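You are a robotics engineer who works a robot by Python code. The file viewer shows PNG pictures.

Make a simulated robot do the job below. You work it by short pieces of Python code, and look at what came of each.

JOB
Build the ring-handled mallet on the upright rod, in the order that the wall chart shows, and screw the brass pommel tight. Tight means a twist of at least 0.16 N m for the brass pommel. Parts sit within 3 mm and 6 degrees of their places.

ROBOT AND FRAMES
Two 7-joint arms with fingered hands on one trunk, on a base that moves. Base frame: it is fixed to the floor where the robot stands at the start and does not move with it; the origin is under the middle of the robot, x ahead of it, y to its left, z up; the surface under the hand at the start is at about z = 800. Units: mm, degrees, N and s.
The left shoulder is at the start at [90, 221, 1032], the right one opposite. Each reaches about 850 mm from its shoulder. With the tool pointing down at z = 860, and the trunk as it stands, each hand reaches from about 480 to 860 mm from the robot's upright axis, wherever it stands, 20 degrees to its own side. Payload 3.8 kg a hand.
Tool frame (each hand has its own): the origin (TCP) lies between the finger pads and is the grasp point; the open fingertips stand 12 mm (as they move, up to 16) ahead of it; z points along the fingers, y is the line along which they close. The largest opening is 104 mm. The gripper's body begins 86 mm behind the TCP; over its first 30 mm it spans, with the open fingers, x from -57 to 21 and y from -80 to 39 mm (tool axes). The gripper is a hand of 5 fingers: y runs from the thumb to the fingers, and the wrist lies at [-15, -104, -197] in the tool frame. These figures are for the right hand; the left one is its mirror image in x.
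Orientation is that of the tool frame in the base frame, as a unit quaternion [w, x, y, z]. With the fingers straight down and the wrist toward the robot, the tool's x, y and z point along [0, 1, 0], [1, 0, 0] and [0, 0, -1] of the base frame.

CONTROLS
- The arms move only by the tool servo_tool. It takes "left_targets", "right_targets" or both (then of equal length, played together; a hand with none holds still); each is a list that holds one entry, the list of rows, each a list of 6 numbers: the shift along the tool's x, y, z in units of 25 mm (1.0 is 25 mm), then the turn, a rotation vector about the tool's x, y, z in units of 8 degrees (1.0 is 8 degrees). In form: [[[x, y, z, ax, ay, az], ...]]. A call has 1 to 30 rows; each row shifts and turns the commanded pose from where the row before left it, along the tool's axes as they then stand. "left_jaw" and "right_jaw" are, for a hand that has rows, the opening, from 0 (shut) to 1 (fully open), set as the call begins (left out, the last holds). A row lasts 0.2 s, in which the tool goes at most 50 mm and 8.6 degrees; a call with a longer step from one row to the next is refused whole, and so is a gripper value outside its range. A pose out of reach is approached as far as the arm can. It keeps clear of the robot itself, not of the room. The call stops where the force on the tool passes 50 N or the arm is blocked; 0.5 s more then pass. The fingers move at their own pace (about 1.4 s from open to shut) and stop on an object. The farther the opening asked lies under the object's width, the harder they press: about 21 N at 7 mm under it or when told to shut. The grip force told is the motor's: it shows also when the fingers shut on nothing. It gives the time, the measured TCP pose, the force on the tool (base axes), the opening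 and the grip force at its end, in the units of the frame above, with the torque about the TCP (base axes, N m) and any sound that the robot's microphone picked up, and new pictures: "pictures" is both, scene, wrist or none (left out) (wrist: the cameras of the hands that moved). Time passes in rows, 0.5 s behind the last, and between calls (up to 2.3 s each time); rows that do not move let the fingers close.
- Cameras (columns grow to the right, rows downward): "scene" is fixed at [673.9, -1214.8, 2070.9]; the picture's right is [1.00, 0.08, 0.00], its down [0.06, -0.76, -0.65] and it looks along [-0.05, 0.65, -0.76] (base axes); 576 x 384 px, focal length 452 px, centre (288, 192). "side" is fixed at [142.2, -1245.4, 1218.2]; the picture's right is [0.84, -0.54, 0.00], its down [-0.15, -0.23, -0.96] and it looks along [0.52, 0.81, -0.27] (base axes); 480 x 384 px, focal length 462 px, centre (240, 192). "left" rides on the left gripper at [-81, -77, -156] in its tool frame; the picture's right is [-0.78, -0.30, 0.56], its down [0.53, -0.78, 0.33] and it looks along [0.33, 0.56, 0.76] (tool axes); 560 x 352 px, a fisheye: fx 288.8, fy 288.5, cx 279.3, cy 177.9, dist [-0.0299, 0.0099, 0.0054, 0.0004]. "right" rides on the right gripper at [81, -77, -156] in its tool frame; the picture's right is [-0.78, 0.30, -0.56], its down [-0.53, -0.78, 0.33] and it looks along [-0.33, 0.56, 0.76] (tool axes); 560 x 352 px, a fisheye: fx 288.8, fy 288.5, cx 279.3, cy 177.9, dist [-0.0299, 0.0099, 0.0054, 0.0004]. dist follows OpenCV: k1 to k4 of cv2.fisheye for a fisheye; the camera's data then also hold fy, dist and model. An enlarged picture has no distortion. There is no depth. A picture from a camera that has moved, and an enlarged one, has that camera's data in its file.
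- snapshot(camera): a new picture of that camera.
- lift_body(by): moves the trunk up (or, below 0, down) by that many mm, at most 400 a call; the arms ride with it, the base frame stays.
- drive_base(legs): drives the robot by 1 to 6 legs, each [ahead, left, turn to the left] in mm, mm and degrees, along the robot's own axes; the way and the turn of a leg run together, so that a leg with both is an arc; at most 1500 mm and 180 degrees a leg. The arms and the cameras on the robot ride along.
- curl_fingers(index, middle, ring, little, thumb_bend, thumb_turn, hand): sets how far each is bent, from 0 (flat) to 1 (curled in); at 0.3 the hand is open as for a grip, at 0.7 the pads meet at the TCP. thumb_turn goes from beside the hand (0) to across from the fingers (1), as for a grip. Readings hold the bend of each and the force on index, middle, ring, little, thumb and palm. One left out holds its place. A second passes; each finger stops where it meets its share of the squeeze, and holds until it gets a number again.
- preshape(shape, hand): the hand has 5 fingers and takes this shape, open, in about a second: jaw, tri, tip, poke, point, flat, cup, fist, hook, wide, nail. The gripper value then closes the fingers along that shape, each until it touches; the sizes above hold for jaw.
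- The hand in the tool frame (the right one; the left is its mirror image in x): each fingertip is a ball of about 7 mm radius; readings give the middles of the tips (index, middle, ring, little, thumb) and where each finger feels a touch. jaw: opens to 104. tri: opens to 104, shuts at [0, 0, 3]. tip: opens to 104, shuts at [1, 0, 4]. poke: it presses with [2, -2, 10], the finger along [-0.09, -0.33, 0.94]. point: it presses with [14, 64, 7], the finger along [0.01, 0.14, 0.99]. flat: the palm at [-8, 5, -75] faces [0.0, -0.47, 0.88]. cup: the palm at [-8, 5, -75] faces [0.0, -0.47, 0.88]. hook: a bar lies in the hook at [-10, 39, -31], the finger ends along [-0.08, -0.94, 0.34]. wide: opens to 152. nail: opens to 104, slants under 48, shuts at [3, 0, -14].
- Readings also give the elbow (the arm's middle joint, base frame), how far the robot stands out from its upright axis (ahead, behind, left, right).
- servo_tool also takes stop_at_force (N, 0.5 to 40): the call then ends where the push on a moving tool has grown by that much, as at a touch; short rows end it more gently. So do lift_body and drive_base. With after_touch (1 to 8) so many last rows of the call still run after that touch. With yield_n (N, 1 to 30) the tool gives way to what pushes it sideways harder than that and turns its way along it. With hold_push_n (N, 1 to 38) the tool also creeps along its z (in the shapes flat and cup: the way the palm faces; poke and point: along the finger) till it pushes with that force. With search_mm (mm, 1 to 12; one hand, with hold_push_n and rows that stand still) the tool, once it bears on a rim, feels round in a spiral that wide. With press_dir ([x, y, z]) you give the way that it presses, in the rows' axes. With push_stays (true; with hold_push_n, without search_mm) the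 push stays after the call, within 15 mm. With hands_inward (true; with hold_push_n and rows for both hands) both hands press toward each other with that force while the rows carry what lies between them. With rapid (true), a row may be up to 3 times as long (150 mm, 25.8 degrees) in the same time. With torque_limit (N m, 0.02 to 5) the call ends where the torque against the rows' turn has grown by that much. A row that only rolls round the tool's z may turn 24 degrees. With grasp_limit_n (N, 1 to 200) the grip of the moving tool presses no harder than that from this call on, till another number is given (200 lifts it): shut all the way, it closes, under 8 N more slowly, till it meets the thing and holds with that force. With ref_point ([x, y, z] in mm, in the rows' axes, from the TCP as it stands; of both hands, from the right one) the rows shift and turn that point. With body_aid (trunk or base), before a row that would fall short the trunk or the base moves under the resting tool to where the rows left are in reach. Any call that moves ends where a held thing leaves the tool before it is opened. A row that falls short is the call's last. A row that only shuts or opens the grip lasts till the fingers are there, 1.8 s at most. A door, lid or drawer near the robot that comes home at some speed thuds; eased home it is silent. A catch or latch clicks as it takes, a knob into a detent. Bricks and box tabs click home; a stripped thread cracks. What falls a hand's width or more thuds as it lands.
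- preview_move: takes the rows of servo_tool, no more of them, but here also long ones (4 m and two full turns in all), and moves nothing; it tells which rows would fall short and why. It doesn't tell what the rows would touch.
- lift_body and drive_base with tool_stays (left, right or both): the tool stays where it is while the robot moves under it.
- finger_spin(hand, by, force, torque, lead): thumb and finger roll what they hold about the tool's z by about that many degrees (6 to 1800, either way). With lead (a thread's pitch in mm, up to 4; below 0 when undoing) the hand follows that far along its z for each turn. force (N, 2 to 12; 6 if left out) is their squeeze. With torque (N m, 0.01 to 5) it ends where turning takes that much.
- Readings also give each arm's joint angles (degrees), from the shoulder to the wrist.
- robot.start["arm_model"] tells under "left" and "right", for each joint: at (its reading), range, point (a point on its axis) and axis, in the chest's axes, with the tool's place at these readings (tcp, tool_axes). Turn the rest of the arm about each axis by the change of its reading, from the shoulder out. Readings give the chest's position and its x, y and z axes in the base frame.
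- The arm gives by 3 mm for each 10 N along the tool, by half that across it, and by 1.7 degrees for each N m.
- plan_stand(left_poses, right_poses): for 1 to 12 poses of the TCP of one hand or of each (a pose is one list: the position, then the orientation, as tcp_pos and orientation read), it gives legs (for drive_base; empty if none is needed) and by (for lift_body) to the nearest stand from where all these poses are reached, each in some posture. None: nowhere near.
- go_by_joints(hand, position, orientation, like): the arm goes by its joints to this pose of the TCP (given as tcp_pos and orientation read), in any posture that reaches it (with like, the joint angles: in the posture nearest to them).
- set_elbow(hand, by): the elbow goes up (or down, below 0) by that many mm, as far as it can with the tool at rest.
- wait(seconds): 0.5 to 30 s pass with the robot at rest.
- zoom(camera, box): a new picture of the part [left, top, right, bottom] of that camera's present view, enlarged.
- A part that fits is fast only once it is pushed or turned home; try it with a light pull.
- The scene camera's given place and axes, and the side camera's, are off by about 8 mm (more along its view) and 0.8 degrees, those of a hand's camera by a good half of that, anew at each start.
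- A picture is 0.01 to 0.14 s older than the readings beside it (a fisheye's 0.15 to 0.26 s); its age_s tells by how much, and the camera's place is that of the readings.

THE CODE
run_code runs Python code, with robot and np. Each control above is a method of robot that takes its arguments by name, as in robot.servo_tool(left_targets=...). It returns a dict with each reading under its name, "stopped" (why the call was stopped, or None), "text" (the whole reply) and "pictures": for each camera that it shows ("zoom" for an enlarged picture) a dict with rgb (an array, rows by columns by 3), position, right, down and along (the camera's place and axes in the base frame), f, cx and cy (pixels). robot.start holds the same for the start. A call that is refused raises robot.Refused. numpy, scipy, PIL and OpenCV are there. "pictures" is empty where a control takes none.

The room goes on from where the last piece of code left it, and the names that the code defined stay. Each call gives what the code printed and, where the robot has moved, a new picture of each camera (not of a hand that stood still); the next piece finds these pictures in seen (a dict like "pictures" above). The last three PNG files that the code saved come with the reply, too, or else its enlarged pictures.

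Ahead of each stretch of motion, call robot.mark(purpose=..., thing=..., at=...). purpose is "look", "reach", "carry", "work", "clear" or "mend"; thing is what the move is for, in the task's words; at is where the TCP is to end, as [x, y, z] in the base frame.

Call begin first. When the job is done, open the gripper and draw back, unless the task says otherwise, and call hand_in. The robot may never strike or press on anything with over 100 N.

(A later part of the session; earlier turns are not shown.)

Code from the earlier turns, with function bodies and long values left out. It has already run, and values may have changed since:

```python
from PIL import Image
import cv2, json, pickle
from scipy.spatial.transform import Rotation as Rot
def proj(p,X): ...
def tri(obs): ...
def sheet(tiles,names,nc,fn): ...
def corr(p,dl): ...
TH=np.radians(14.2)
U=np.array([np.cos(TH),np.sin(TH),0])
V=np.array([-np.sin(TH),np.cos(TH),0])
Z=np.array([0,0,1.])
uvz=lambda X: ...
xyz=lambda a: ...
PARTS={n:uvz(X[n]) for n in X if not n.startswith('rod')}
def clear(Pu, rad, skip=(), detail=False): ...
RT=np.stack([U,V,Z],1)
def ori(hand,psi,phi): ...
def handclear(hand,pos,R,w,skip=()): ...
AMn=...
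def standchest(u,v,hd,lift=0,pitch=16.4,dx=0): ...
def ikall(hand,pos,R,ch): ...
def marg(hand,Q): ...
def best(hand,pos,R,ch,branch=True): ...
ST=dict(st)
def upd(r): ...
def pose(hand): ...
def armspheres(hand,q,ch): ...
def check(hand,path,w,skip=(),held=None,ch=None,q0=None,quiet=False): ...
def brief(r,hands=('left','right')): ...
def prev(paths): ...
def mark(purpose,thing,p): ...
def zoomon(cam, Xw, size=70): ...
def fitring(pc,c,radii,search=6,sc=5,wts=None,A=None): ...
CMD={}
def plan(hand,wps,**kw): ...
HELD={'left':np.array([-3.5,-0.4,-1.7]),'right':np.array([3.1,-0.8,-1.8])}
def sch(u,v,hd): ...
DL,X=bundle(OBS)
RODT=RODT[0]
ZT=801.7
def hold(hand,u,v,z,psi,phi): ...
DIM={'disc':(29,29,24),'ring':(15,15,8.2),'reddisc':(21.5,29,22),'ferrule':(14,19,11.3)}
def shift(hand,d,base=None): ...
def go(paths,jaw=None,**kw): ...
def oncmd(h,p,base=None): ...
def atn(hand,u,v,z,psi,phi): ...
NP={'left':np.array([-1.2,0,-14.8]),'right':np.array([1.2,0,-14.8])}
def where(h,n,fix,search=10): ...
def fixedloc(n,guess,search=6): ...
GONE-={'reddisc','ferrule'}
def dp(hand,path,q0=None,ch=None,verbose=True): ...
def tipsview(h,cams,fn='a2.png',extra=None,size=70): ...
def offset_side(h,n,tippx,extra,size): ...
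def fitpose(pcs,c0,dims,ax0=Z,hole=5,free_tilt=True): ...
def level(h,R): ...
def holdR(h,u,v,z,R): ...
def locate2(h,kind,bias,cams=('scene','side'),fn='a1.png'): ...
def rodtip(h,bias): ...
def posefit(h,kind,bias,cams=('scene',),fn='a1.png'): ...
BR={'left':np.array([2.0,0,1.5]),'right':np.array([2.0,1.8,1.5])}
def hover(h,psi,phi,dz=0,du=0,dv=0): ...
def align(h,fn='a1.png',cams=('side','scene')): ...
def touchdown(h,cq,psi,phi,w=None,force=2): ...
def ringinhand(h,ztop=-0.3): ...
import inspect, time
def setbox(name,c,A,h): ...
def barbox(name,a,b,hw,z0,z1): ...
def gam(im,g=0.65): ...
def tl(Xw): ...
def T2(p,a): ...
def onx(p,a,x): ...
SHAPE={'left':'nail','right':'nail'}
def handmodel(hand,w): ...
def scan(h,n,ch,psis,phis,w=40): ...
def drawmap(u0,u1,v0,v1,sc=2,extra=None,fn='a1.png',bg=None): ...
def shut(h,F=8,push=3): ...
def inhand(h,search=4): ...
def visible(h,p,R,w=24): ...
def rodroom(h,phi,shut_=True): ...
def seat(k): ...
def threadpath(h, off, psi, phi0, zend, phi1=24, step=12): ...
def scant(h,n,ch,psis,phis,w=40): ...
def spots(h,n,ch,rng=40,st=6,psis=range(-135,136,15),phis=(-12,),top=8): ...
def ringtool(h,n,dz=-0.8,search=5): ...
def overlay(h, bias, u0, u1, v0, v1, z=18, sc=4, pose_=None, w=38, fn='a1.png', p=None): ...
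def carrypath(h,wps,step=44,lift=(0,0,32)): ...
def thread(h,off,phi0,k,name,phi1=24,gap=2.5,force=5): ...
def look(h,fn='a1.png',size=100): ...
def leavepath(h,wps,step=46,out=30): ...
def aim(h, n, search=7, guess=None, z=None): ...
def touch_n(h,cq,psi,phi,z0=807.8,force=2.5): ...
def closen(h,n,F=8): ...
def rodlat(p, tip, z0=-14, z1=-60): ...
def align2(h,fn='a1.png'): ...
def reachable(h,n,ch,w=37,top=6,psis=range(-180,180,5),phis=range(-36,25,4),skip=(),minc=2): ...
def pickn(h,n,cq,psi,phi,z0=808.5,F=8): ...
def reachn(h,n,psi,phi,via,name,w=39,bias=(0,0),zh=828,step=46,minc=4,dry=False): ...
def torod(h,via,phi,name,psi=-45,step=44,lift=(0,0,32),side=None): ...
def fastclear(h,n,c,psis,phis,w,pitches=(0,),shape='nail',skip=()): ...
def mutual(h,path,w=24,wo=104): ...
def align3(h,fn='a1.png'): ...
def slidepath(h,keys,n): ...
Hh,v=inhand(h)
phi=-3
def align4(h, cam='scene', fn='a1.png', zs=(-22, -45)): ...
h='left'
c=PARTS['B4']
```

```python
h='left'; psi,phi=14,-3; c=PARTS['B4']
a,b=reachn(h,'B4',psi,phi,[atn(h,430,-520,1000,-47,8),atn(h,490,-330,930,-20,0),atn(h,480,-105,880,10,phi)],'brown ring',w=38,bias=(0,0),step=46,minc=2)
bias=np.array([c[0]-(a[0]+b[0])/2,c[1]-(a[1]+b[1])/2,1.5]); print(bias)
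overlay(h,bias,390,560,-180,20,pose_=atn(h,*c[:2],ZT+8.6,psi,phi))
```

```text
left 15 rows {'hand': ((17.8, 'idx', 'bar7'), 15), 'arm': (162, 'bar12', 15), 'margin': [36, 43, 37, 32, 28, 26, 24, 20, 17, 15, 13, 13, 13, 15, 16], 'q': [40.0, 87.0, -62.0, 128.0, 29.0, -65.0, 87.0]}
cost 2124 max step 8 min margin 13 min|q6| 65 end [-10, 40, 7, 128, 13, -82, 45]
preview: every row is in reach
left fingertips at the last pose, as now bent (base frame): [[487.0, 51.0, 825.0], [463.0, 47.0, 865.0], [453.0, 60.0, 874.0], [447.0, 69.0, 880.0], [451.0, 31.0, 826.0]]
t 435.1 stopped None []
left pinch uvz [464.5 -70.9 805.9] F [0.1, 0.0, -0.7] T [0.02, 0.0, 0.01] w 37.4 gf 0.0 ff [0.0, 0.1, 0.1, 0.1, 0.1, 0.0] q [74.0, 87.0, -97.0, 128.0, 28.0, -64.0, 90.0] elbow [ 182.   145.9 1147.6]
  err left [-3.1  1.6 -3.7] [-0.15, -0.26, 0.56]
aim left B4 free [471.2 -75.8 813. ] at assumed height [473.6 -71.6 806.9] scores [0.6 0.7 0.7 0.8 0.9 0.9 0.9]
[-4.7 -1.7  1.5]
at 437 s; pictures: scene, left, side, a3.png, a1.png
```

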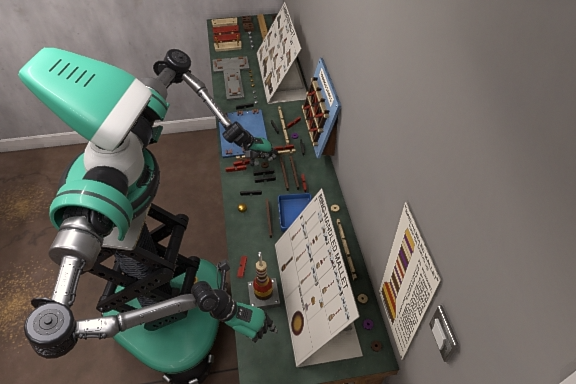

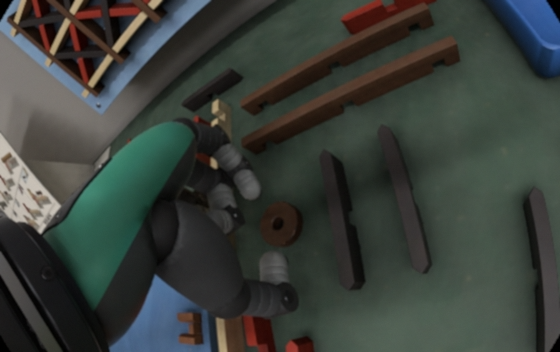

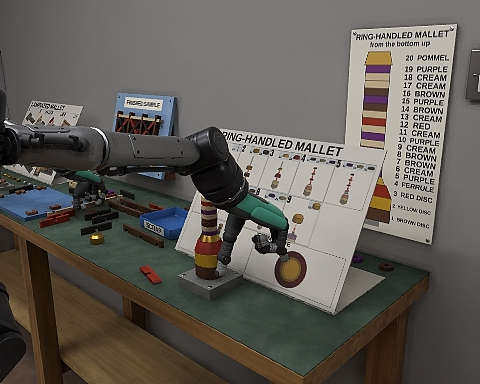

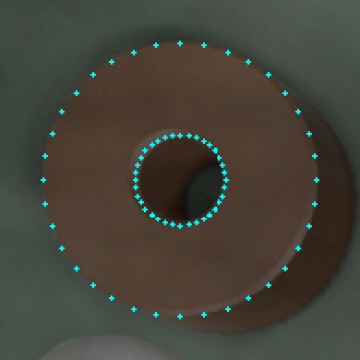

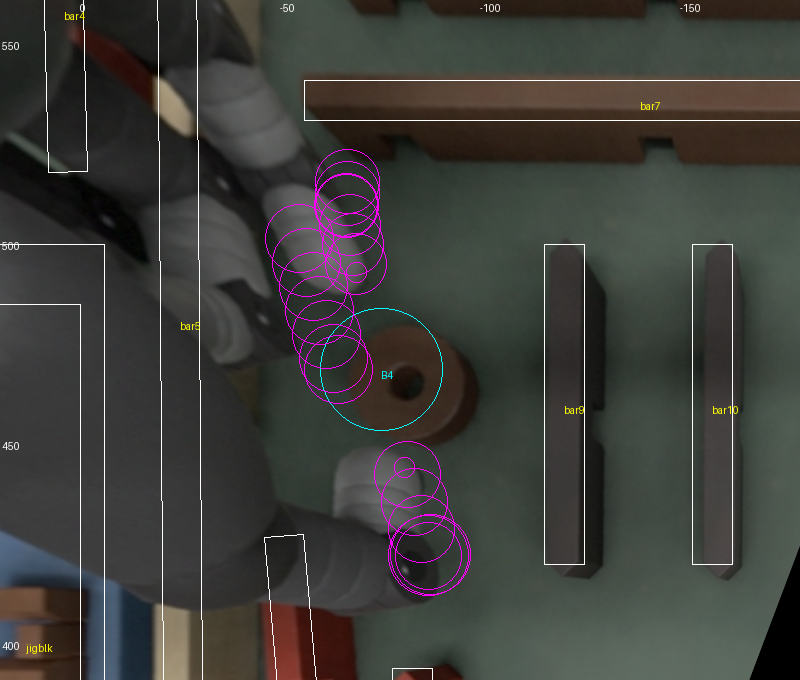

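```python
h='left'; cq=(a[:2]+b[:2])/2
mark('reach','brown ring',atn(h,*cq,810,psi,phi)[0])
v=pickn(h,'B4',cq,psi,phi,811); Image.fromarray(v).save('a2.png')
r=torod(h,[hold(h,485,-110,890,10,phi),hold(h,490,-330,960,-22,phi)],phi,'brown ring',step=44,side=(20,70))
off,ax,mh=align4(h,zs=(-18,-38))
```

```text
t 439.4 stopped stopped in row 8 (left hand): the force on the tool changed by as much as was asked; the commanded pose now lies on the row's line, as far along as the tool got []
left pinch uvz [469.1 -70.4 791. ] F [-0.6, 0.6, 0.6] T [0.04, -0.01, 0.02] w 37.4 gf 0.0 ff [0.7, 0.1, 0.0, 0.1, 0.0, 0.1] q [72.0, 86.0, -98.0, 125.0, 26.0, -62.0, 92.0] elbow [ 188.7  143.7 1143.3]
  err left [-3.3  0.4  4.9] [0.09, -0.34, 0.45]
NP cmd [472.4 -73.7 809.4] [[-4.6, 22.9, -6.0], None, None, None, None]
in hand [ -2.3  -1.1 -13.2] 0.82 | free fit [ -3.3  -2.  -15.2] tilt vs assumed (tool x,y) [ 0.1 -0.6] [0.61]
t 443.6 stopped None []
left pinch uvz [468.8 -70.  788.4] F [-1.8, -0.2, 4.3] T [-0.06, -0.04, 0.04] w 25.1 gf 8.4 ff [11.2, 0.0, 0.0, 0.0, 9.8, 0.0] q [72.0, 85.0, -98.0, 124.0, 26.0, -62.0, 92.0] elbow [ 192.3  142.2 1143.7]
moved [-0.3  0.4 -2.6] [-2.1, 19.6, -13.9] [-1.8, -21.0, -15.2] [[-3.9, 15.1, -12.0], None, None, None, [-2.8, -15.1, -13.5]]
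in hand [ -2.4   1.  -13.2] 0.75 | free fit [ -3.    0.3 -14.6] tilt vs assumed (tool x,y) [-0.7 -0.6] [0.54]
left 19 rows {'hand': ((12.9, 'tip', 'rod'), 19), 'arm': (159, 'bar12', 1), 'margin': [18, 16, 8, 9, 13, 14, 16, 18, 22, 24, 26, 29, 33, 38, 37, 31, 23, 20, 19], 'q': [120.0, -4.0, -101.0, 82.0, 82.0, -62.0, 60.0]}
cost 2514 max step 14 min margin 8 min|q6| 61 end [120, -4, -101, 82, 82, -62, 60]
preview: every row is in reach
left fingertips at the last pose, as now bent (base frame): [[552.0, -537.0, 1054.0], [538.0, -520.0, 1099.0], [543.0, -505.0, 1107.0], [548.0, -494.0, 1113.0], [518.0, -517.0, 1055.0]]
t 450.2 stopped None []
left pinch uvz [ 391.7 -642.2 1038.2] F [-0.2, 0.4, 0.0] T [0.03, -0.01, -0.01] w 23.9 gf 7.8 ff [7.6, 0.1, 0.0, 0.0, 7.6, 0.0] q [103.0, -3.0, -84.0, 82.0, 63.0, -77.0, 56.0] elbow [ 344.2 -237.2 1201.7]
  err left [ 1.4 -1.5 -3.2] [0.0, -0.04, 0.7]
[[-4.0, 14.1, -11.8], None, None, None, [-3.5, -16.8, -14.1]]
middle - tip [-1.6 -1.6  8.7] tilt hand [-0.5 -2.6] scene [-3.7  0.9] [0.62] [0.72] 0.95 bias [ 0.8  0.7 -2.7]
at 455 s; pictures: scene, left, side, a2.png, a1.png
```

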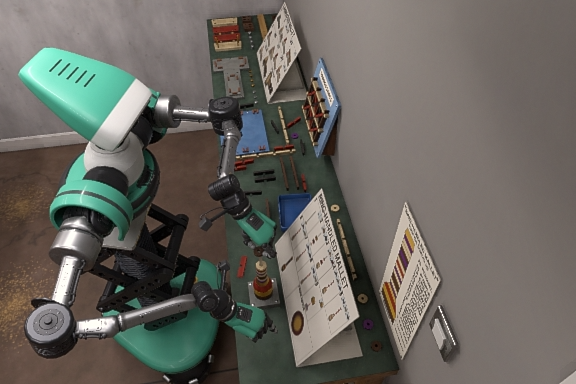

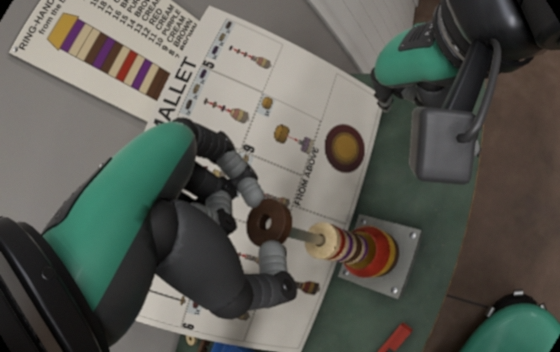

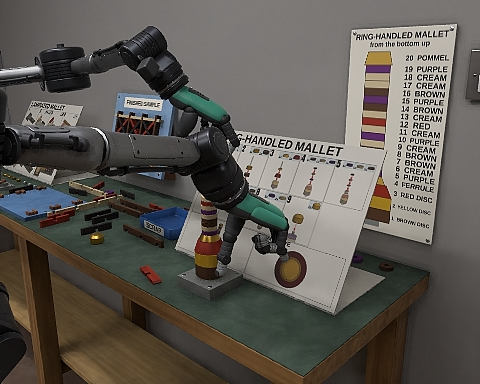

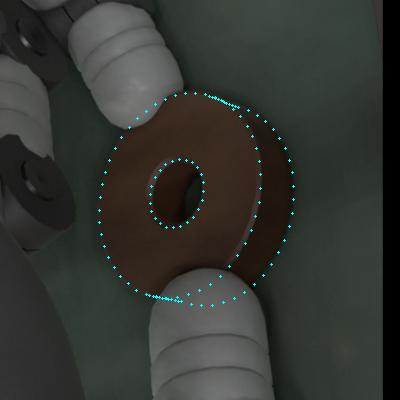

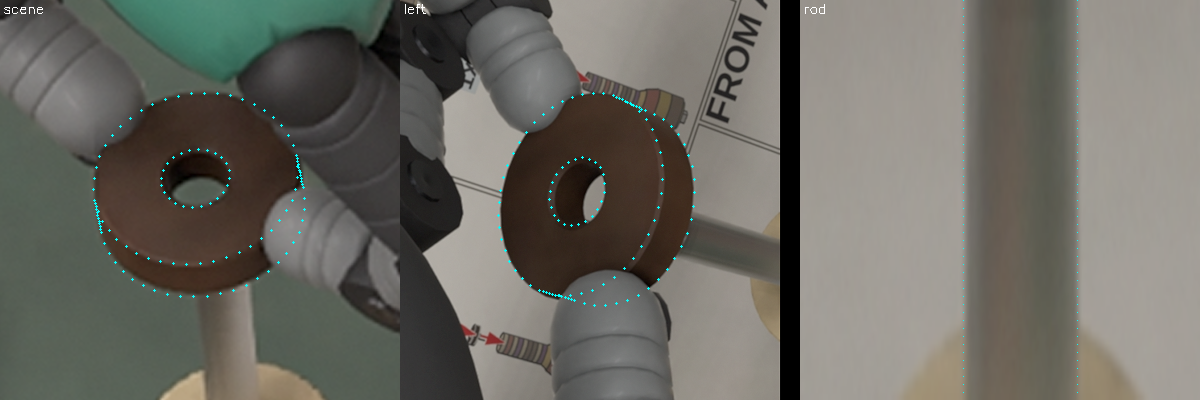

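```python
h='left'; CMD[h]=shift(h,[0,0,-2]); BR[h]=np.array([1.0,0.8,-0.5])
r=thread(h,off,phi,14,'brown ring',phi1=10,force=4); look(h,'a2.png')
```

```text
t 458.0 stopped None []
left pinch uvz [ 390.7 -642.1  973.2] F [0.3, -0.3, 1.3] T [0.0, 0.03, 0.0] w 23.9 gf 8.0 ff [8.5, 0.0, 0.0, 0.0, 8.1, 0.0] q [94.0, 4.0, -87.0, 87.0, 61.0, -64.0, 61.0] elbow [ 353.4 -203.4 1157.2]
  err left [ 1.5 -0.1 -3.2] [-0.01, -0.18, 0.69]
[-2.1, 19.6, -13.9] [-1.5, -21.3, -15.3] [[-2.9, 14.1, -10.7], None, None, None, [-3.1, -15.0, -12.5]] ring top [ 390.3 -642.2  993.7] lean 10.0
at 459 s; pictures: scene, left, side, a2.png
```

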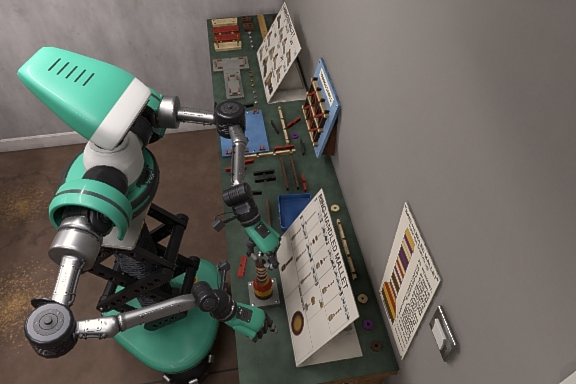

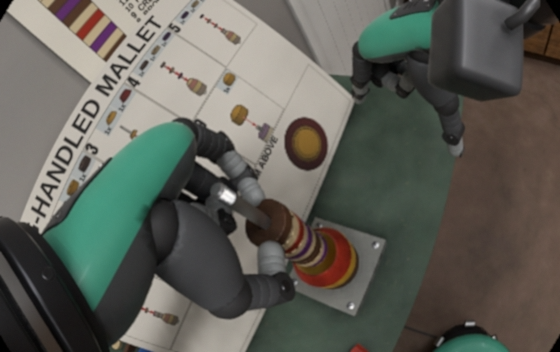

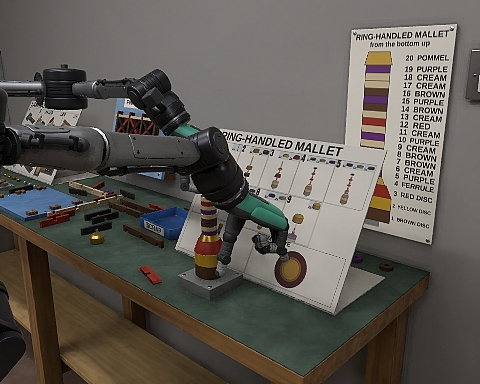

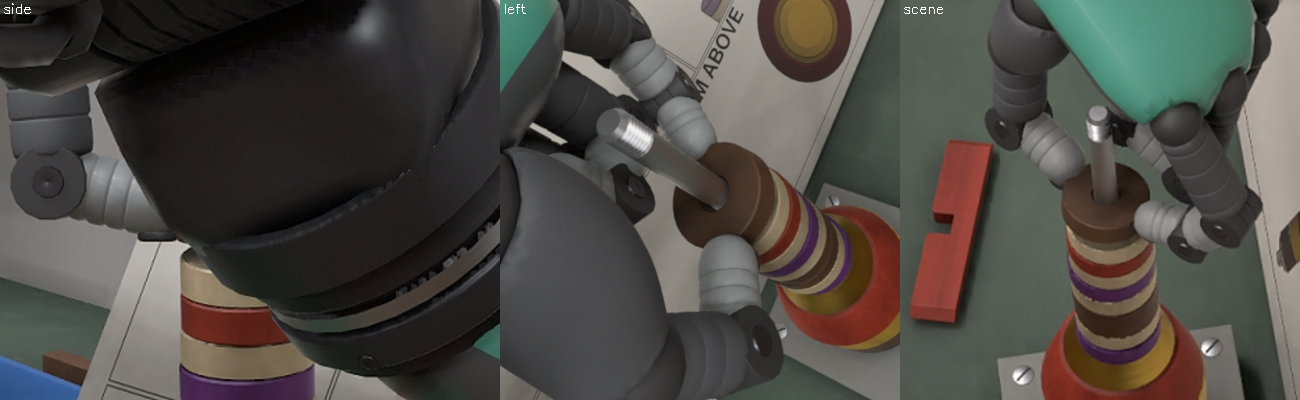

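```python
print(AMn['right']['p'][1],np.linalg.norm(AMn['right']['p'][3]-AMn['right']['p'][1]),np.linalg.norm(AMn['right']['p'][5]-AMn['right']['p'][3]))
for n in ('P2','B2','C1'):
    o=fastclear('right',n,PARTS[n],range(85,140,3),range(-36,-10,2),37,skip=('P2','B2') if n=='C1' else ('P2',) if n=='B2' else ())
    print(n,o[:3],[a for a in o if a[2]>=-22][:2])
for c in [(665,-897),(660,-900),(670,-890)]:
    print(c,fastclear('right','x',np.array([*c,810.]),range(60,130,5),(-8,-4,0),37,skip=('P2','B2'))[:3])
def armclear(h,Q,ch):
    out=[]
    for q in Q:
        Sp=armspheres(h,q,ch); D,N=clear(Sp[:,:3]@RT,Sp[:,3]); out.append(D.min())
    return np.array(out)
pe=robot.snapshot(camera='scene')['pictures']['scene']; pf=robot.zoom(camera='side',box=[300,230,480,374])['pictures']['zoom']; Image.fromarray(gam(pf['rgb'],.7)).resize((960,768),Image.BICUBIC).save('a1.png')
pf=robot.zoom(camera='scene',box=[290,270,461,384])['pictures']['zoom']; Image.fromarray(gam(pf['rgb'],.7)).resize((1152,768),Image.BICUBIC).save('a2.png')
```

```text
[  39.6 -221.1    0.2] 293.4616840406938 329.30116914459927
P2 [(7.2, 124, -30, 0, 'palm', 'strut-794'), (6.8, 121, -28, 0, 'thumb', 'B2'), (6.7, 121, -26, 0, 'wrist', 'wall')] [(3.7, 115, -22, 0, 'thumb', 'B2'), (2.8, 115, -20, 0, 'wrist', 'wall')]
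B2 [(14.3, 115, -36, 0, 'idx', 'foot'), (14.1, 112, -36, 0, 'curl', 'wall'), (13.7, 118, -34, 0, 'idx', 'foot')] [(4.0, 112, -22, 0, 'curl', 'wall'), (3.7, 115, -22, 0, 'wrist', 'wall')]
C1 [(13.6, 118, -36, 0, 'curl', 'wall'), (13.0, 115, -36, 0, 'curl', 'wall'), (12.4, 112, -36, 0, 'curl', 'wall')] [(2.3, 112, -22, 0, 'curl', 'wall'), (1.9, 115, -22, 0, 'wrist', 'wall')]
(665, -897) [(12.7, 90, -8, 0, 'tip', 'foot'), (12.7, 85, -8, 0, 'curl', 'wall'), (11.9, 90, -4, 0, 'curl', 'wall')]
(660, -900) [(15.2, 60, -8, 0, 'curl', 'wall'), (15.0, 70, -8, 0, 'curl', 'wall'), (14.9, 65, -8, 0, 'curl', 'wall')]
(670, -890) [(11.3, 95, -8, 0, 'curl', 'wall'), (9.7, 100, -8, 0, 'wrist', 'wall'), (9.3, 90, -8, 0, 'curl', 'wall')]
at 461 s; pictures: a1.png, a2.png
```

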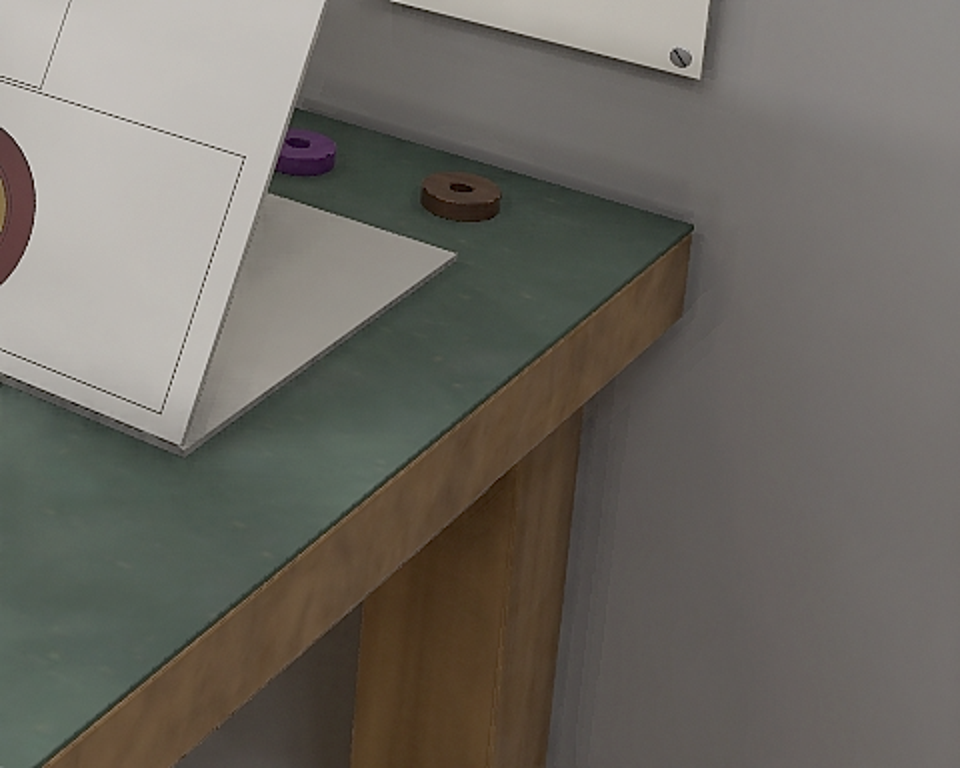

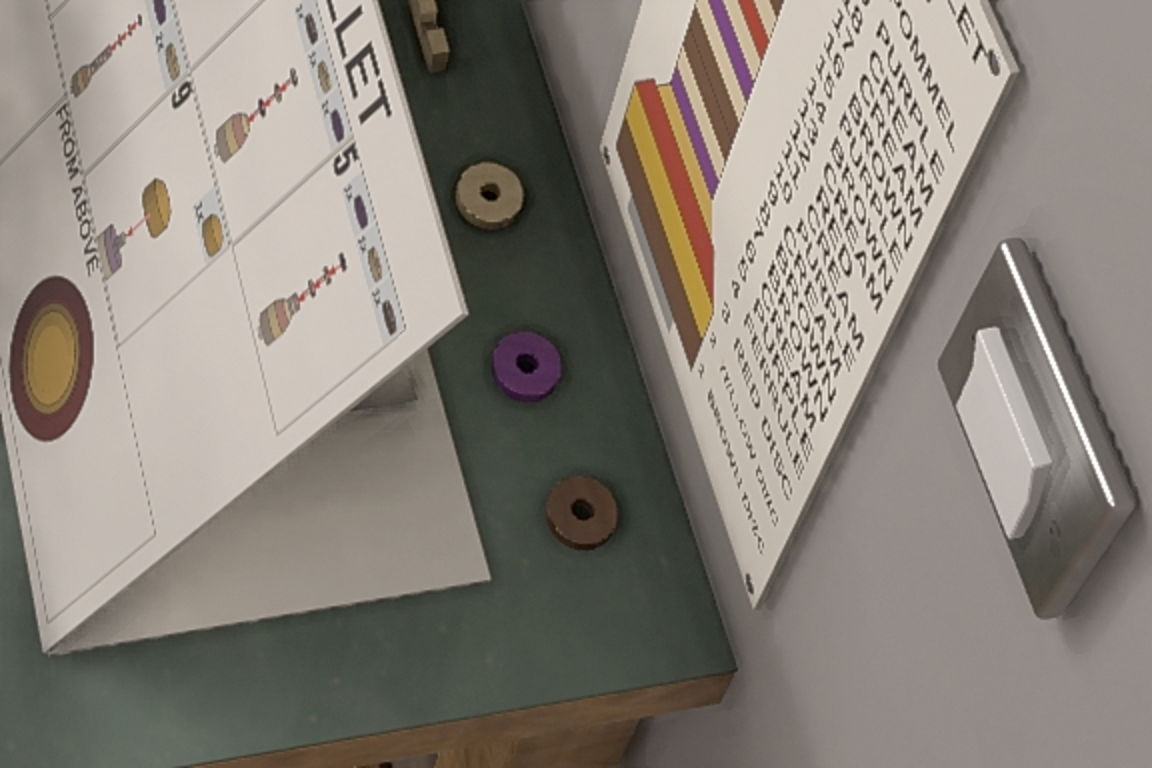

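```python
pS=corr(robot.zoom(camera='side',box=[300,230,480,374])['pictures']['zoom'],DL['side']); pC=corr(pf,DL['scene'])
for a_,b_ in [((698,77),(755,606)),((692,228),(736,668)),((456,254),(490,580)),((185,452),(50,653))]:
    Xk,e=tri([(pS,a_[0]/2-.25,a_[1]/2-.25),(pC,b_[0]/2-.25,b_[1]/2-.25)]); print(uvz(Xk),e)
setbox('chart',[735,-810,1110],np.eye(3),[4.5,130,235])
KEY={'P2':atn('right',*PARTS['P2'][:2],810,122,-30),'B2':atn('right',*PARTS['B2'][:2],810,115,-30),'C1':atn('right',*PARTS['C1'][:2],810,116,-31),'spot':atn('right',665,-897,810,90,-4)}
def score(u,v,hd,lift=128.5,pitch=6.93,dx=-45.4,verbose=False):
    ch=standchest(u,v,hd,lift,pitch,dx); out={}
    for n,(p,R) in list(KEY.items())+[('rod%d'%ps_,atn('right',390,-642,1060,ps_,0)) for ps_ in (70,100)]:
        Q,E,d=ikall('right',p,R,ch)
        if not len(Q): out[n]=(-1,-1,-99); continue
        ok=(Q[:,1]<100)&(Q[:,1]>15); Q=Q[ok]
        if not len(Q): out[n]=(-1,-1,-99); continue
        m=marg('right',Q); A=Q[:,5]>0; res=[]
        for sel in (A,~A): res.append(int(m[sel].max()) if sel.any() else -1)
        sub=Q[m>0.5*m.max()][::4]; ac=armclear('right',sub,ch) if len(sub) else np.array([-99])
        out[n]=(res[0],res[1],int(ac.min()))
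        if verbose: print(n,np.round(Q[m.argmax()]).astype(int).tolist(),int(d),np.round(ac).astype(int).tolist())
    return out
t0=time.time()
for hd in (50,70,90,105):
    for u,v in [(50,-1100),(120,-1180),(200,-1220),(280,-1230),(150,-1250),(350,-1240)]:
        print(hd,u,v,score(u,v,hd))
print(time.time()-t0)
```

```text
[ 732.8 -926.   862.6] [0.0, 0.0]
[ 735.6 -929.   800.5] [0.4, 0.4]
[ 643.8 -877.5  805.2] [0.3, 0.3]
[ 455.6 -877.3  804. ] [0.3, 0.3]
50 50 -1100 {'P2': (64, 64, 25), 'B2': (63, 63, 40), 'C1': (43, 43, 21), 'spot': (37, 60, 34), 'rod70': (44, 45, 137), 'rod100': (1, 47, 123)}
50 120 -1180 {'P2': (57, 61, 25), 'B2': (44, 59, 40), 'C1': (36, 36, 30), 'spot': (26, 56, 35), 'rod70': (-1, -1, -99), 'rod100': (-1, -1, -99)}
50 200 -1220 {'P2': (40, 56, 8), 'B2': (28, 52, -10), 'C1': (-1, -1, -99), 'spot': (18, 48, -15), 'rod70': (-1, -1, -99), 'rod100': (-1, -1, -99)}
50 280 -1230 {'P2': (25, 53, -63), 'B2': (15, 44, -85), 'C1': (-1, -1, -99), 'spot': (32, 39, -91), 'rod70': (-1, -1, -99), 'rod100': (-1, -1, -99)}
50 150 -1250 {'P2': (47, 47, 25), 'B2': (38, 62, 40), 'C1': (-1, -1, -99), 'spot': (20, 63, 35), 'rod70': (-1, -1, -99), 'rod100': (-1, -1, -99)}
50 350 -1240 {'P2': (19, 48, -119), 'B2': (9, 40, -143), 'C1': (-1, -1, -99), 'spot': (23, 34, -144), 'rod70': (-1, -1, -99), 'rod100': (-1, -1, -99)}
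70 50 -1100 {'P2': (58, 58, 25), 'B2': (48, 48, 40), 'C1': (56, 70, 21), 'spot': (38, 46, 34), 'rod70': (35, 35, 84), 'rod100': (12, 40, 78)}
70 120 -1180 {'P2': (50, 55, 25), 'B2': (41, 42, 40), 'C1': (40, 70, 35), 'spot': (27, 39, 34), 'rod70': (44, 44, 89), 'rod100': (16, 53, 80)}
70 200 -1220 {'P2': (33, 48, -37), 'B2': (25, 35, -43), 'C1': (25, 67, -11), 'spot': (23, 31, -42), 'rod70': (39, 39, 85), 'rod100': (22, 44, 60)}
70 280 -1230 {'P2': (19, 40, -111), 'B2': (10, 27, -121), 'C1': (20, 59, -80), 'spot': (22, 23, -123), 'rod70': (-1, -1, -99), 'rod100': (-1, -1, -99)}
70 150 -1250 {'P2': (43, 63, 19), 'B2': (33, 48, 8), 'C1': (39, 55, 35), 'spot': (20, 44, 6), 'rod70': (39, 39, 132), 'rod100': (10, 43, 113)}
70 350 -1240 {'P2': (10, 37, -141), 'B2': (0, 23, -137), 'C1': (16, 56, -130), 'spot': (13, 18, -144), 'rod70': (-1, -1, -99), 'rod100': (-1, -1, -99)}
90 50 -1100 {'P2': (47, 47, -28), 'B2': (43, 43, 1), 'C1': (50, 57, -1), 'spot': (38, 38, 6), 'rod70': (18, 18, 43), 'rod100': (14, 23, 41)}
90 120 -1180 {'P2': (43, 43, 25), 'B2': (34, 34, 22), 'C1': (40, 54, 30), 'spot': (31, 31, 30), 'rod70': (32, 32, 33), 'rod100': (24, 35, 38)}
90 200 -1220 {'P2': (34, 35, -43), 'B2': (24, 24, 8), 'C1': (24, 49, -35), 'spot': (17, 21, 20), 'rod70': (36, 36, 39), 'rod100': (33, 43, 14)}
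90 280 -1230 {'P2': (19, 26, -121), 'B2': (12, 15, -108), 'C1': (11, 41, -107), 'spot': (11, 11, -94), 'rod70': (37, 37, 16), 'rod100': (42, 47, -18)}
90 150 -1250 {'P2': (44, 48, 7), 'B2': (36, 36, 35), 'C1': (34, 63, 21), 'spot': (25, 33, 34), 'rod70': (40, 40, 62), 'rod100': (22, 51, 60)}
90 350 -1240 {'P2': (6, 22, -140), 'B2': (-1, 10, -136), 'C1': (6, 38, -140), 'spot': (6, 6, -143), 'rod70': (36, 36, 9), 'rod100': (46, 47, -34)}
105 50 -1100 {'P2': (41, 41, -23), 'B2': (38, 15, -11), 'C1': (46, 47, -32), 'spot': (40, 24, -6), 'rod70': (8, 8, 43), 'rod100': (8, 14, 32)}
105 120 -1180 {'P2': (40, 40, -29), 'B2': (30, 20, -2), 'C1': (41, 49, 25), 'spot': (31, 26, 4), 'rod70': (20, 20, 18), 'rod100': (24, 24, 18)}
105 200 -1220 {'P2': (30, 30, -26), 'B2': (21, 21, 6), 'C1': (28, 41, -9), 'spot': (19, 19, 14), 'rod70': (29, 29, 23), 'rod100': (30, 30, 1)}
105 280 -1230 {'P2': (20, 20, -64), 'B2': (10, 10, -51), 'C1': (14, 32, -99), 'spot': (7, 7, -33), 'rod70': (31, 31, 6), 'rod100': (33, 33, -35)}
105 150 -1250 {'P2': (42, 43, 25), 'B2': (33, 33, 21), 'C1': (37, 55, 22), 'spot': (27, 30, 32), 'rod70': (33, 33, 60), 'rod100': (24, 38, 44)}
105 350 -1240 {'P2': (9, 14, -140), 'B2': (4, 4, -115), 'C1': (3, 28, -143), 'spot': (0, 0, -112), 'rod70': (30, 30, -3), 'rod100': (39, 39, -44)}
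4.261949062347412
at 463 s; pictures: 1343_zoom.png
```

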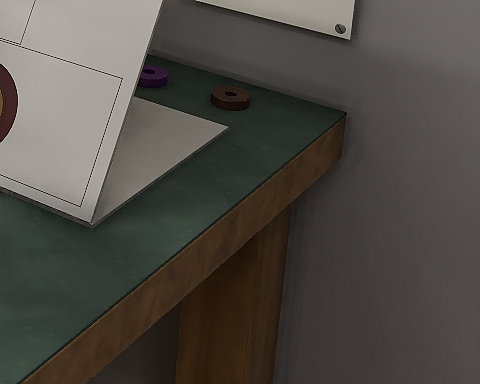

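```python
B=(50,-1100,52); chB=sch(*B)
def moved(P,a,b):
    # pose P carried along from stand a to stand b (table coordinates)
    Rz=Rot.from_euler('z',b[2]-a[2],degrees=True).as_matrix(); return xyz([b[0],b[1],0])+Rz@(P[0]-xyz([a[0],a[1],0])),Rz@P[1]
x_,y_,h_=ST['robot x, y, heading']; A_=(*uvz(np.array([x_,y_,0.]))[:2],h_-np.degrees(TH)); print(A_)
h='right'; SHAPE[h]='nail'; s0=moved(CMD[h],A_,B); print(uvz(s0[0]))
def N_(u,v,z,psi,phi): return atn('right',u,v,z,psi,phi)
seq=[N_(665,-930,880,105,-20),N_(684,-860,845,120,-30),N_(684.7,-789,830,122,-30),N_(684.7,-789,810,122,-30),N_(684.7,-789,825,122,-30),N_(684,-860,828,118,-30),N_(665,-897,812,90,-4),N_(640,-940,870,85,-4),N_(470,-930,1000,70,-4),N_(400,-720,1072,60,-4),N_(390,-642,1060,60,-4),N_(390,-642,1003,60,8)]
pth=plan(h,seq,start=s0,step=40,blend=10); Q=dp(h,pth,q0=ST['right_joint angles'],ch=chB)
for (p,R),q in zip(pth[1:],Q): print(np.round(uvz(p+R@NP[h])),np.round(q).astype(int).tolist(),handclear(h,p,R,37,('P2','table')),int(armclear(h,[q],chB)[0]))
```

```text
(np.float64(-23.515708758470623), np.float64(-327.33296723915055), np.float64(-14.2))
[ 624.3 -945.2  904. ]
cost 62423 max step 153 min margin 2 min|q6| 3 end [69, 18, -53, 94, 38, -87, 50]
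[ 626. -944.  917.] [8, 87, -11, 118, -119, 49, -138] (42.4, 'palm', 'wall') 119
[ 630. -943.  913.] [-14, 100, 3, 117, -115, 36, -138] (38.6, 'palm', 'chart') 115
[ 635. -941.  908.] [-16, 110, -1, 115, -111, 25, -141] (34.8, 'palm', 'chart') 109
[ 639. -939.  904.] [-19, 119, -4, 113, -108, 14, -145] (30.9, 'curl', 'chart') 103
[ 644. -937.  899.] [-23, 128, -7, 111, -105, 3, -149] (28.3, 'curl', 'chart') 94
[ 649. -935.  895.] [-28, 140, -12, 109, -96, -11, -156] (26.6, 'curl', 'chart') 86
[ 654. -933.  890.] [11, 43, 10, 106, 57, -73, -37] (25.7, 'curl', 'chart') 77
[ 659. -932.  885.] [13, 43, 9, 104, 59, -73, -47] (24.6, 'curl', 'chart') 68
[ 664. -930.  881.] [14, 42, 9, 101, 61, -74, -56] (22.4, 'curl', 'chart') 58
[ 671. -906.  868.] [18, 38, 6, 96, 60, -73, -67] (19.1, 'curl', 'chart') 50
[ 679. -877.  854.] [23, 37, 2, 90, 62, -69, -76] (15.5, 'curl', 'chart') 40
[ 684. -844.  842.] [29, 35, -3, 83, 62, -66, -83] (13.5, 'curl', 'chart') 33
[ 685. -805.  833.] [35, 29, -6, 75, 59, -66, -85] (12.3, 'wrist', 'chart') 27
[ 685. -789.  815.] [38, 27, -8, 69, 58, -64, -88] (8.4, 'palm', 'strut-794') 25
[ 684. -816.  826.] [33, 30, -4, 77, 58, -65, -85] (8.7, 'tip', 'B2') 29
[ 684. -855.  828.] [25, 31, 1, 84, 58, -67, -83] (11.2, 'tip', 'B2') 38
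[ 680. -866.  825.] [24, 32, 2, 85, 57, -68, -76] (10.1, 'tip', 'B2') 40
[ 677. -874.  822.] [24, 32, 3, 86, 56, -70, -68] (6.8, 'tip', 'B2') 40
[ 673. -881.  819.] [23, 32, 3, 86, 55, -71, -61] (4.2, 'tip', 'B2') 39
[ 669. -888.  816.] [23, 32, 4, 86, 54, -73, -54] (2.9, 'tip', 'B2') 37
[ 666. -896.  813.] [23, 32, 4, 86, 53, -75, -47] (4.3, 'tip', 'B2') 35
[ 655. -915.  836.] [19, 34, 7, 94, 54, -78, -40] (18.7, 'curl', 'chart') 49
[ 641. -937.  866.] [14, 36, 12, 102, 54, -81, -35] (30.5, 'curl', 'chart') 67
[ 613. -938.  891.] [10, 38, 12, 112, 54, -82, -25] (44.8, 'palm', 'board') 100
[ 581. -937.  915.] [9, 38, 12, 120, 51, -86, -16] (17.3, 'idx', 'board') 129
[ 550. -935.  939.] [9, 38, 11, 128, 49, -90, -8] (-4.1, 'idx', 'board') 153
[ 518. -933.  963.] [10, 38, 9, 134, 47, -94, 1] (14.6, 'idx', 'board') 177
[ 487. -931.  987.] [14, 39, 6, 140, 46, -100, 10] (43.7, 'curl', 'board') 206
[ 464. -913. 1006.] [23, 42, -4, 141, 45, -103, 21] (61.2, 'curl', 'board') 203
[ 452. -877. 1018.] [36, 42, -17, 137, 44, -104, 29] (65.8, 'idx', 'strut-794') 180
[ 440. -841. 1030.] [50, 43, -30, 132, 45, -103, 37] (69.4, 'idx', 'strut-794') 159
[ 429. -806. 1043.] [62, 41, -42, 126, 47, -102, 44] (82.9, 'curl', 'strut-794') 148
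[ 417. -770. 1055.] [69, 35, -48, 119, 45, -103, 47] (83.7, 'idx', 'rod') 153
[ 405. -734. 1067.] [75, 28, -52, 111, 44, -104, 49] (57.9, 'idx', 'rod') 147
[ 397. -696. 1068.] [77, 21, -54, 103, 41, -103, 49] (31.6, 'tip', 'rod') 134
[ 392. -657. 1062.] [78, 15, -55, 93, 37, -100, 46] (14.1, 'tip', 'rod') 127
[ 390. -642. 1039.] [75, 14, -54, 91, 37, -95, 47] (5.3, 'curl', 'rod') 126
[ 390. -642. 1014.] [71, 17, -53, 93, 38, -89, 49] (-0.9, 'curl', 'rod') 122
[ 390. -642. 1003.] [69, 18, -53, 94, 38, -87, 50] (0.1, 'curl', 'rod') 118
at 463 s; pictures: none, as the robot has not moved
```

```python
def Lpose(u,v,z,psi,pitch,phi=0): return xyz([u,v,z]),ori('left',psi,phi)@Rot.from_euler('x',pitch,degrees=True).as_matrix()
print(uvz(Lpose(0,0,0,0,30)[1][:,2]))
base_l=robot.snapshot(camera='left')['pictures']['left']; SR,_=handmodel('right',24); pr,Rr=atn('right',390.7,-642,1059,102,-4); CR=np.c_[pr+SR[:,:3]@Rr.T,SR[:,3]]
SL,_=handmodel('left',40); res=[]
sg=1 if uvz(Lpose(0,0,0,0,30)[1][:,2])[0]>0 else -1
for u in (230,270,300):
  for v in (-640,-600,-560):
    for z in (1085,1110):
      for psi in (0,15,30,45):
        for pt in (20,35,50):
            P=Lpose(u,v,z,psi,sg*pt); cam=oncmd('left',base_l,P); pts=np.array([RODT+a*Z for a in (12,-45)]); uv=proj(cam,pts)
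            if not((uv[:,0]>40)&(uv[:,0]<520)&(uv[:,1]>35)&(uv[:,1]<320)).all(): continue
            CL=np.c_[P[0]+SL[:,:3]@P[1].T,SL[:,3]]; C=np.vstack([CL[:-12],CR[np.linalg.norm(CR[:,:3]-RODT-16*Z,axis=1)>45]]); C=C[np.linalg.norm(C[:,:3]-cam['position'],axis=1)>70]; g=1e9
            for q in pts:
                d=q-cam['position']; L_=np.linalg.norm(d); d/=L_; t=np.clip((C[:,:3]-cam['position'])@d,0,L_); g=min(g,(np.linalg.norm(cam['position']+t[:,None]*d-C[:,:3],axis=1)-C[:,3]).min())
            if g<16: continue
            m,q,E=best('left',*P,chB); dd=uvz(RODT-cam['position']); mu=(np.linalg.norm(CL[:,None,:3]-CR[None,:,:3],axis=2)-CL[:,3][:,None]-CR[None,:,3]).min()
            if m>15 and mu>60: res.append((int(np.degrees(np.arctan2(dd[1],dd[0]))),int(m),int(g),int(mu),int((CL[:,2]-CL[:,3]).min()),u,v,z,psi,pt,np.round(uv[0]).tolist(),np.round(q).astype(int).tolist()))
res.sort(); [print(r) for r in res[:14]]; print(len(res))
```

```text
[-0.5 -0.  -0.9]
(0, 33, 39, 121, 1051, 230, -560, 1085, 0, 50, [381.0, 156.0], [23, 53, -4, 111, 112, -41, -46])
(0, 33, 39, 125, 1076, 230, -560, 1110, 0, 50, [392.0, 174.0], [27, 54, -3, 111, 110, -43, -41])
(0, 34, 38, 110, 1064, 230, -560, 1085, 0, 35, [360.0, 124.0], [36, 54, -10, 109, 96, -55, -28])
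(0, 34, 38, 113, 1089, 230, -560, 1110, 0, 35, [372.0, 141.0], [41, 54, -10, 109, 96, -58, -25])
(0, 36, 38, 89, 1076, 270, -560, 1110, 0, 50, [398.0, 183.0], [37, 53, -15, 108, 107, -38, -39])
(0, 36, 39, 85, 1051, 270, -560, 1085, 0, 50, [385.0, 162.0], [34, 53, -16, 108, 109, -37, -43])
(0, 38, 37, 79, 1089, 270, -560, 1110, 0, 35, [380.0, 154.0], [50, 52, -22, 105, 94, -54, -23])
(0, 38, 37, 97, 1078, 230, -560, 1085, 0, 20, [338.0, 93.0], [52, 52, -21, 105, 89, -71, -19])
(0, 38, 38, 74, 1064, 270, -560, 1085, 0, 35, [368.0, 135.0], [46, 52, -21, 106, 94, -52, -25])
(0, 39, 37, 103, 1103, 230, -560, 1110, 0, 20, [350.0, 109.0], [57, 52, -22, 104, 90, -73, -17])
(0, 39, 38, 65, 1076, 300, -560, 1110, 0, 50, [403.0, 191.0], [44, 51, -24, 105, 105, -35, -37])
(0, 39, 39, 60, 1051, 300, -560, 1085, 0, 50, [389.0, 169.0], [41, 51, -24, 105, 108, -34, -42])
(0, 42, 37, 63, 1078, 270, -560, 1085, 0, 20, [349.0, 108.0], [61, 49, -30, 101, 87, -67, -17])
(0, 44, 36, 69, 1103, 270, -560, 1110, 0, 20, [361.0, 126.0], [65, 49, -31, 100, 88, -70, -15])
76
at 465 s; pictures: none, as the robot has not moved
```

```python
h='left'; SHAPE['right']='tip'
PL=Lpose(250,-560,1110,0,sg*28); PLA=moved(PL,B,A_); print(uvz(PLA[0]))
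pth=leavepath(h,[(xyz([450,-500,1050]),ori('left',-52,4)@Rot.from_euler('x',sg*10,degrees=True).as_matrix()),PLA],step=46); res=check(h,pth[2:],40); dp(h,pth); r=prev({h:pth})
M=(-95,-800,5)
def sweep(a,b,poses,ws,n=12):
    worst=[]
    for t in np.linspace(0,1,n):
        s=np.array(a)*(1-t)+np.array(b)*t
        for hh,P in poses.items(): worst.append((handclear(hh,*moved(P,a,s),ws[hh]),hh,round(t,2)))
    return [min(w for w in worst if w[1]==hh) for hh in poses]
print(sweep(A_,M,{'left':PLA,'right':CMD['right']},{'left':40,'right':104}))
assert res['hand'][0][0]>1.5 and 'every row' in r['text']
mark('clear','brown ring',pth[-1][0]); r=go({h:pth},{h:40})
pa=zoomon('side',xyz([390.8,-642,955]),130); pb=zoomon('scene',xyz([390.8,-642,975]),100); pc_=zoomon('right',xyz([390.8,-642,960]),130); sheet([gam(pa['rgb'],.8),gam(pb['rgb'],.8)[:,48:528],cv2.resize(gam(pc_['rgb'],.8),(480,480))[48:432]],['','',''],3,'a1.png')
```

```text
[ 551.3 -292.4 1110. ]
left 10 rows {'hand': ((23.0, 'tip', 'stack'), 1), 'arm': (182, 'rod', 1), 'margin': [36, 42, 36, 31, 29, 28, 30, 33, 36, 37], 'q': [85.0, 71.0, -65.0, 106.0, 114.0, -42.0, -26.0]}
cost 2029 max step 11 min margin 27 min|q6| 64 end [49, 50, -16, 106, 89, -66, -20]
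preview: every row is in reach
left fingertips at the last pose, as now bent (base frame): [[609.0, -157.0, 1129.0], [592.0, -120.0, 1159.0], [602.0, -106.0, 1163.0], [609.0, -95.0, 1167.0], [587.0, -129.0, 1111.0]]
[((99.0, 'tip', 'table'), 'left', np.float64(0.0)), ((64.4, 'tip', 'board'), 'right', np.float64(0.27))]
t 471.1 stopped None []
left pinch uvz [ 550.  -292.7 1103.8] F [0.1, -0.1, -0.1] T [-0.02, -0.02, 0.02] w 40.7 gf 0.1 ff [0.0, 0.1, 0.0, 0.0, 0.0, 0.0] q [84.0, 72.0, -65.0, 107.0, 113.0, -41.0, -24.0] elbow [ 254.3  106.5 1154.5]
  err left [-2.1  1.4 -2.7] [-0.05, -0.25, 0.57]
at 472 s; pictures: scene, left, side, a1.png
```

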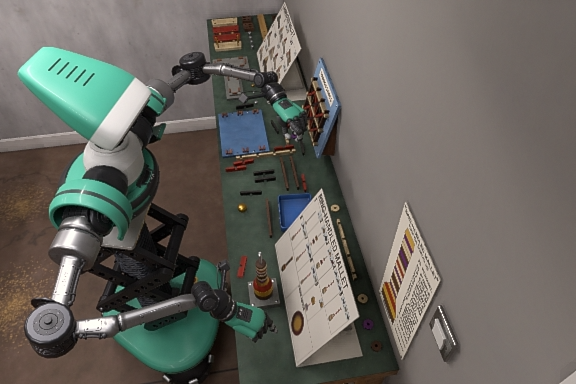

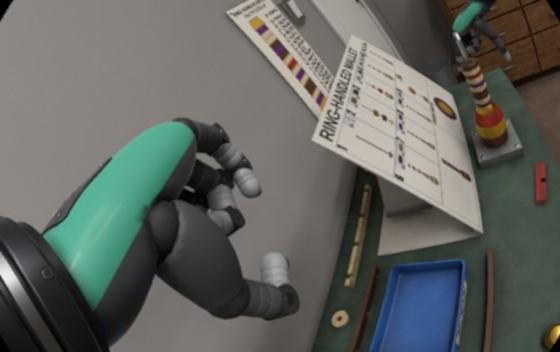

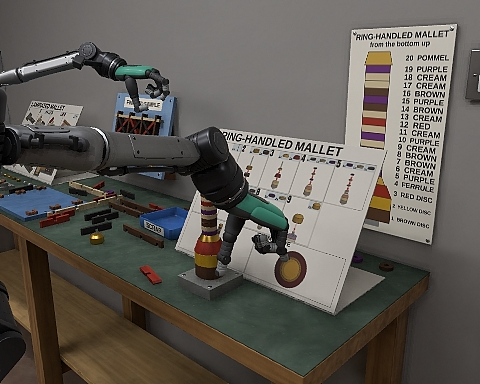

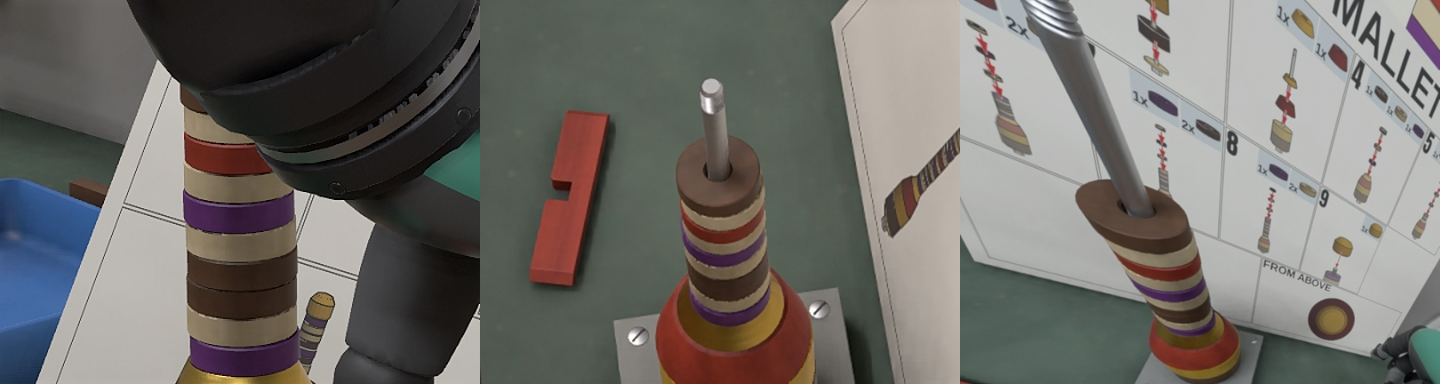

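```python
def stand():
    x,y,hd=ST['robot x, y, heading']; return (*[float(a) for a in uvz(np.array([x,y,0.]))[:2]],float(hd-np.degrees(TH)))
def arcleg(a,b):
    th=np.radians(b[2]-a[2]); d=np.array([b[0]-a[0],b[1]-a[1]]); an=-np.radians(a[2])-th/2; v=np.array([[np.cos(an),-np.sin(an)],[np.sin(an),np.cos(an)]])@d/np.sinc(th/2/np.pi)
    return [float(v[0]),float(v[1]),float(b[2]-a[2])]
def drive(targets,purpose,thing,hand):
    a=stand(); legs=[]; s=a
    for b in targets: legs.append(arcleg(s,b)); s=b
    print('legs',np.round(legs,1).tolist()); mark(purpose,thing,moved(CMD[hand],a,s)[0])
    r=upd(robot.drive_base(legs=legs)); b=stand(); brief(r); print('stand',np.round(b,1),r['stands out'],r['chest position'])
    for hh in CMD:
        CMD[hh]=moved(CMD[hh],a,b); p,R=pose(hh); print('  err',hh,np.round(uvz(p-CMD[hh][0]),1),np.round(np.degrees(Rot.from_matrix(R@CMD[hh][1].T).as_rotvec())@RT,2).tolist())
    return r
r=drive([M],'reach','purple ring','right')
```

```text
legs [[-33.4, -479.1, 19.2]]
t 475.5 stopped None []
left pinch uvz [ 435.5 -579.2 1104.3] F [-0.1, 0.1, -0.5] T [0.03, 0.0, 0.01] w 40.7 gf 0.1 ff [0.0, 0.0, 0.0, 0.1, 0.0, 0.0] q [84.0, 72.0, -66.0, 107.0, 112.0, -42.0, -24.0] elbow [  26.2 -300.1 1156.6]
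right pinch uvz [  407.3 -1115.4   900.3] F [-0.1, -0.2, 0.4] T [-0.04, 0.03, -0.02] w 96.1 gf 0.1 ff [0.0, 0.1, 0.0, 0.0, 0.0, 0.1] q [26.0, 90.0, -31.0, 120.0, -120.0, 49.0, -131.0] elbow [   22.3 -1303.4  1160.4]
stand [ -92.1 -801.5    4.9] [587.0, 352.0, 560.0, 579.0] [109.6, -797.0, 1173.7]
  err left [-5.5  2.5 -2.2] [0.14, -0.14, 0.52]
  err right [-5.1  1.1  0.3] [-0.34, 0.05, -0.3]
at 476 s; pictures: scene, right, left, side
```

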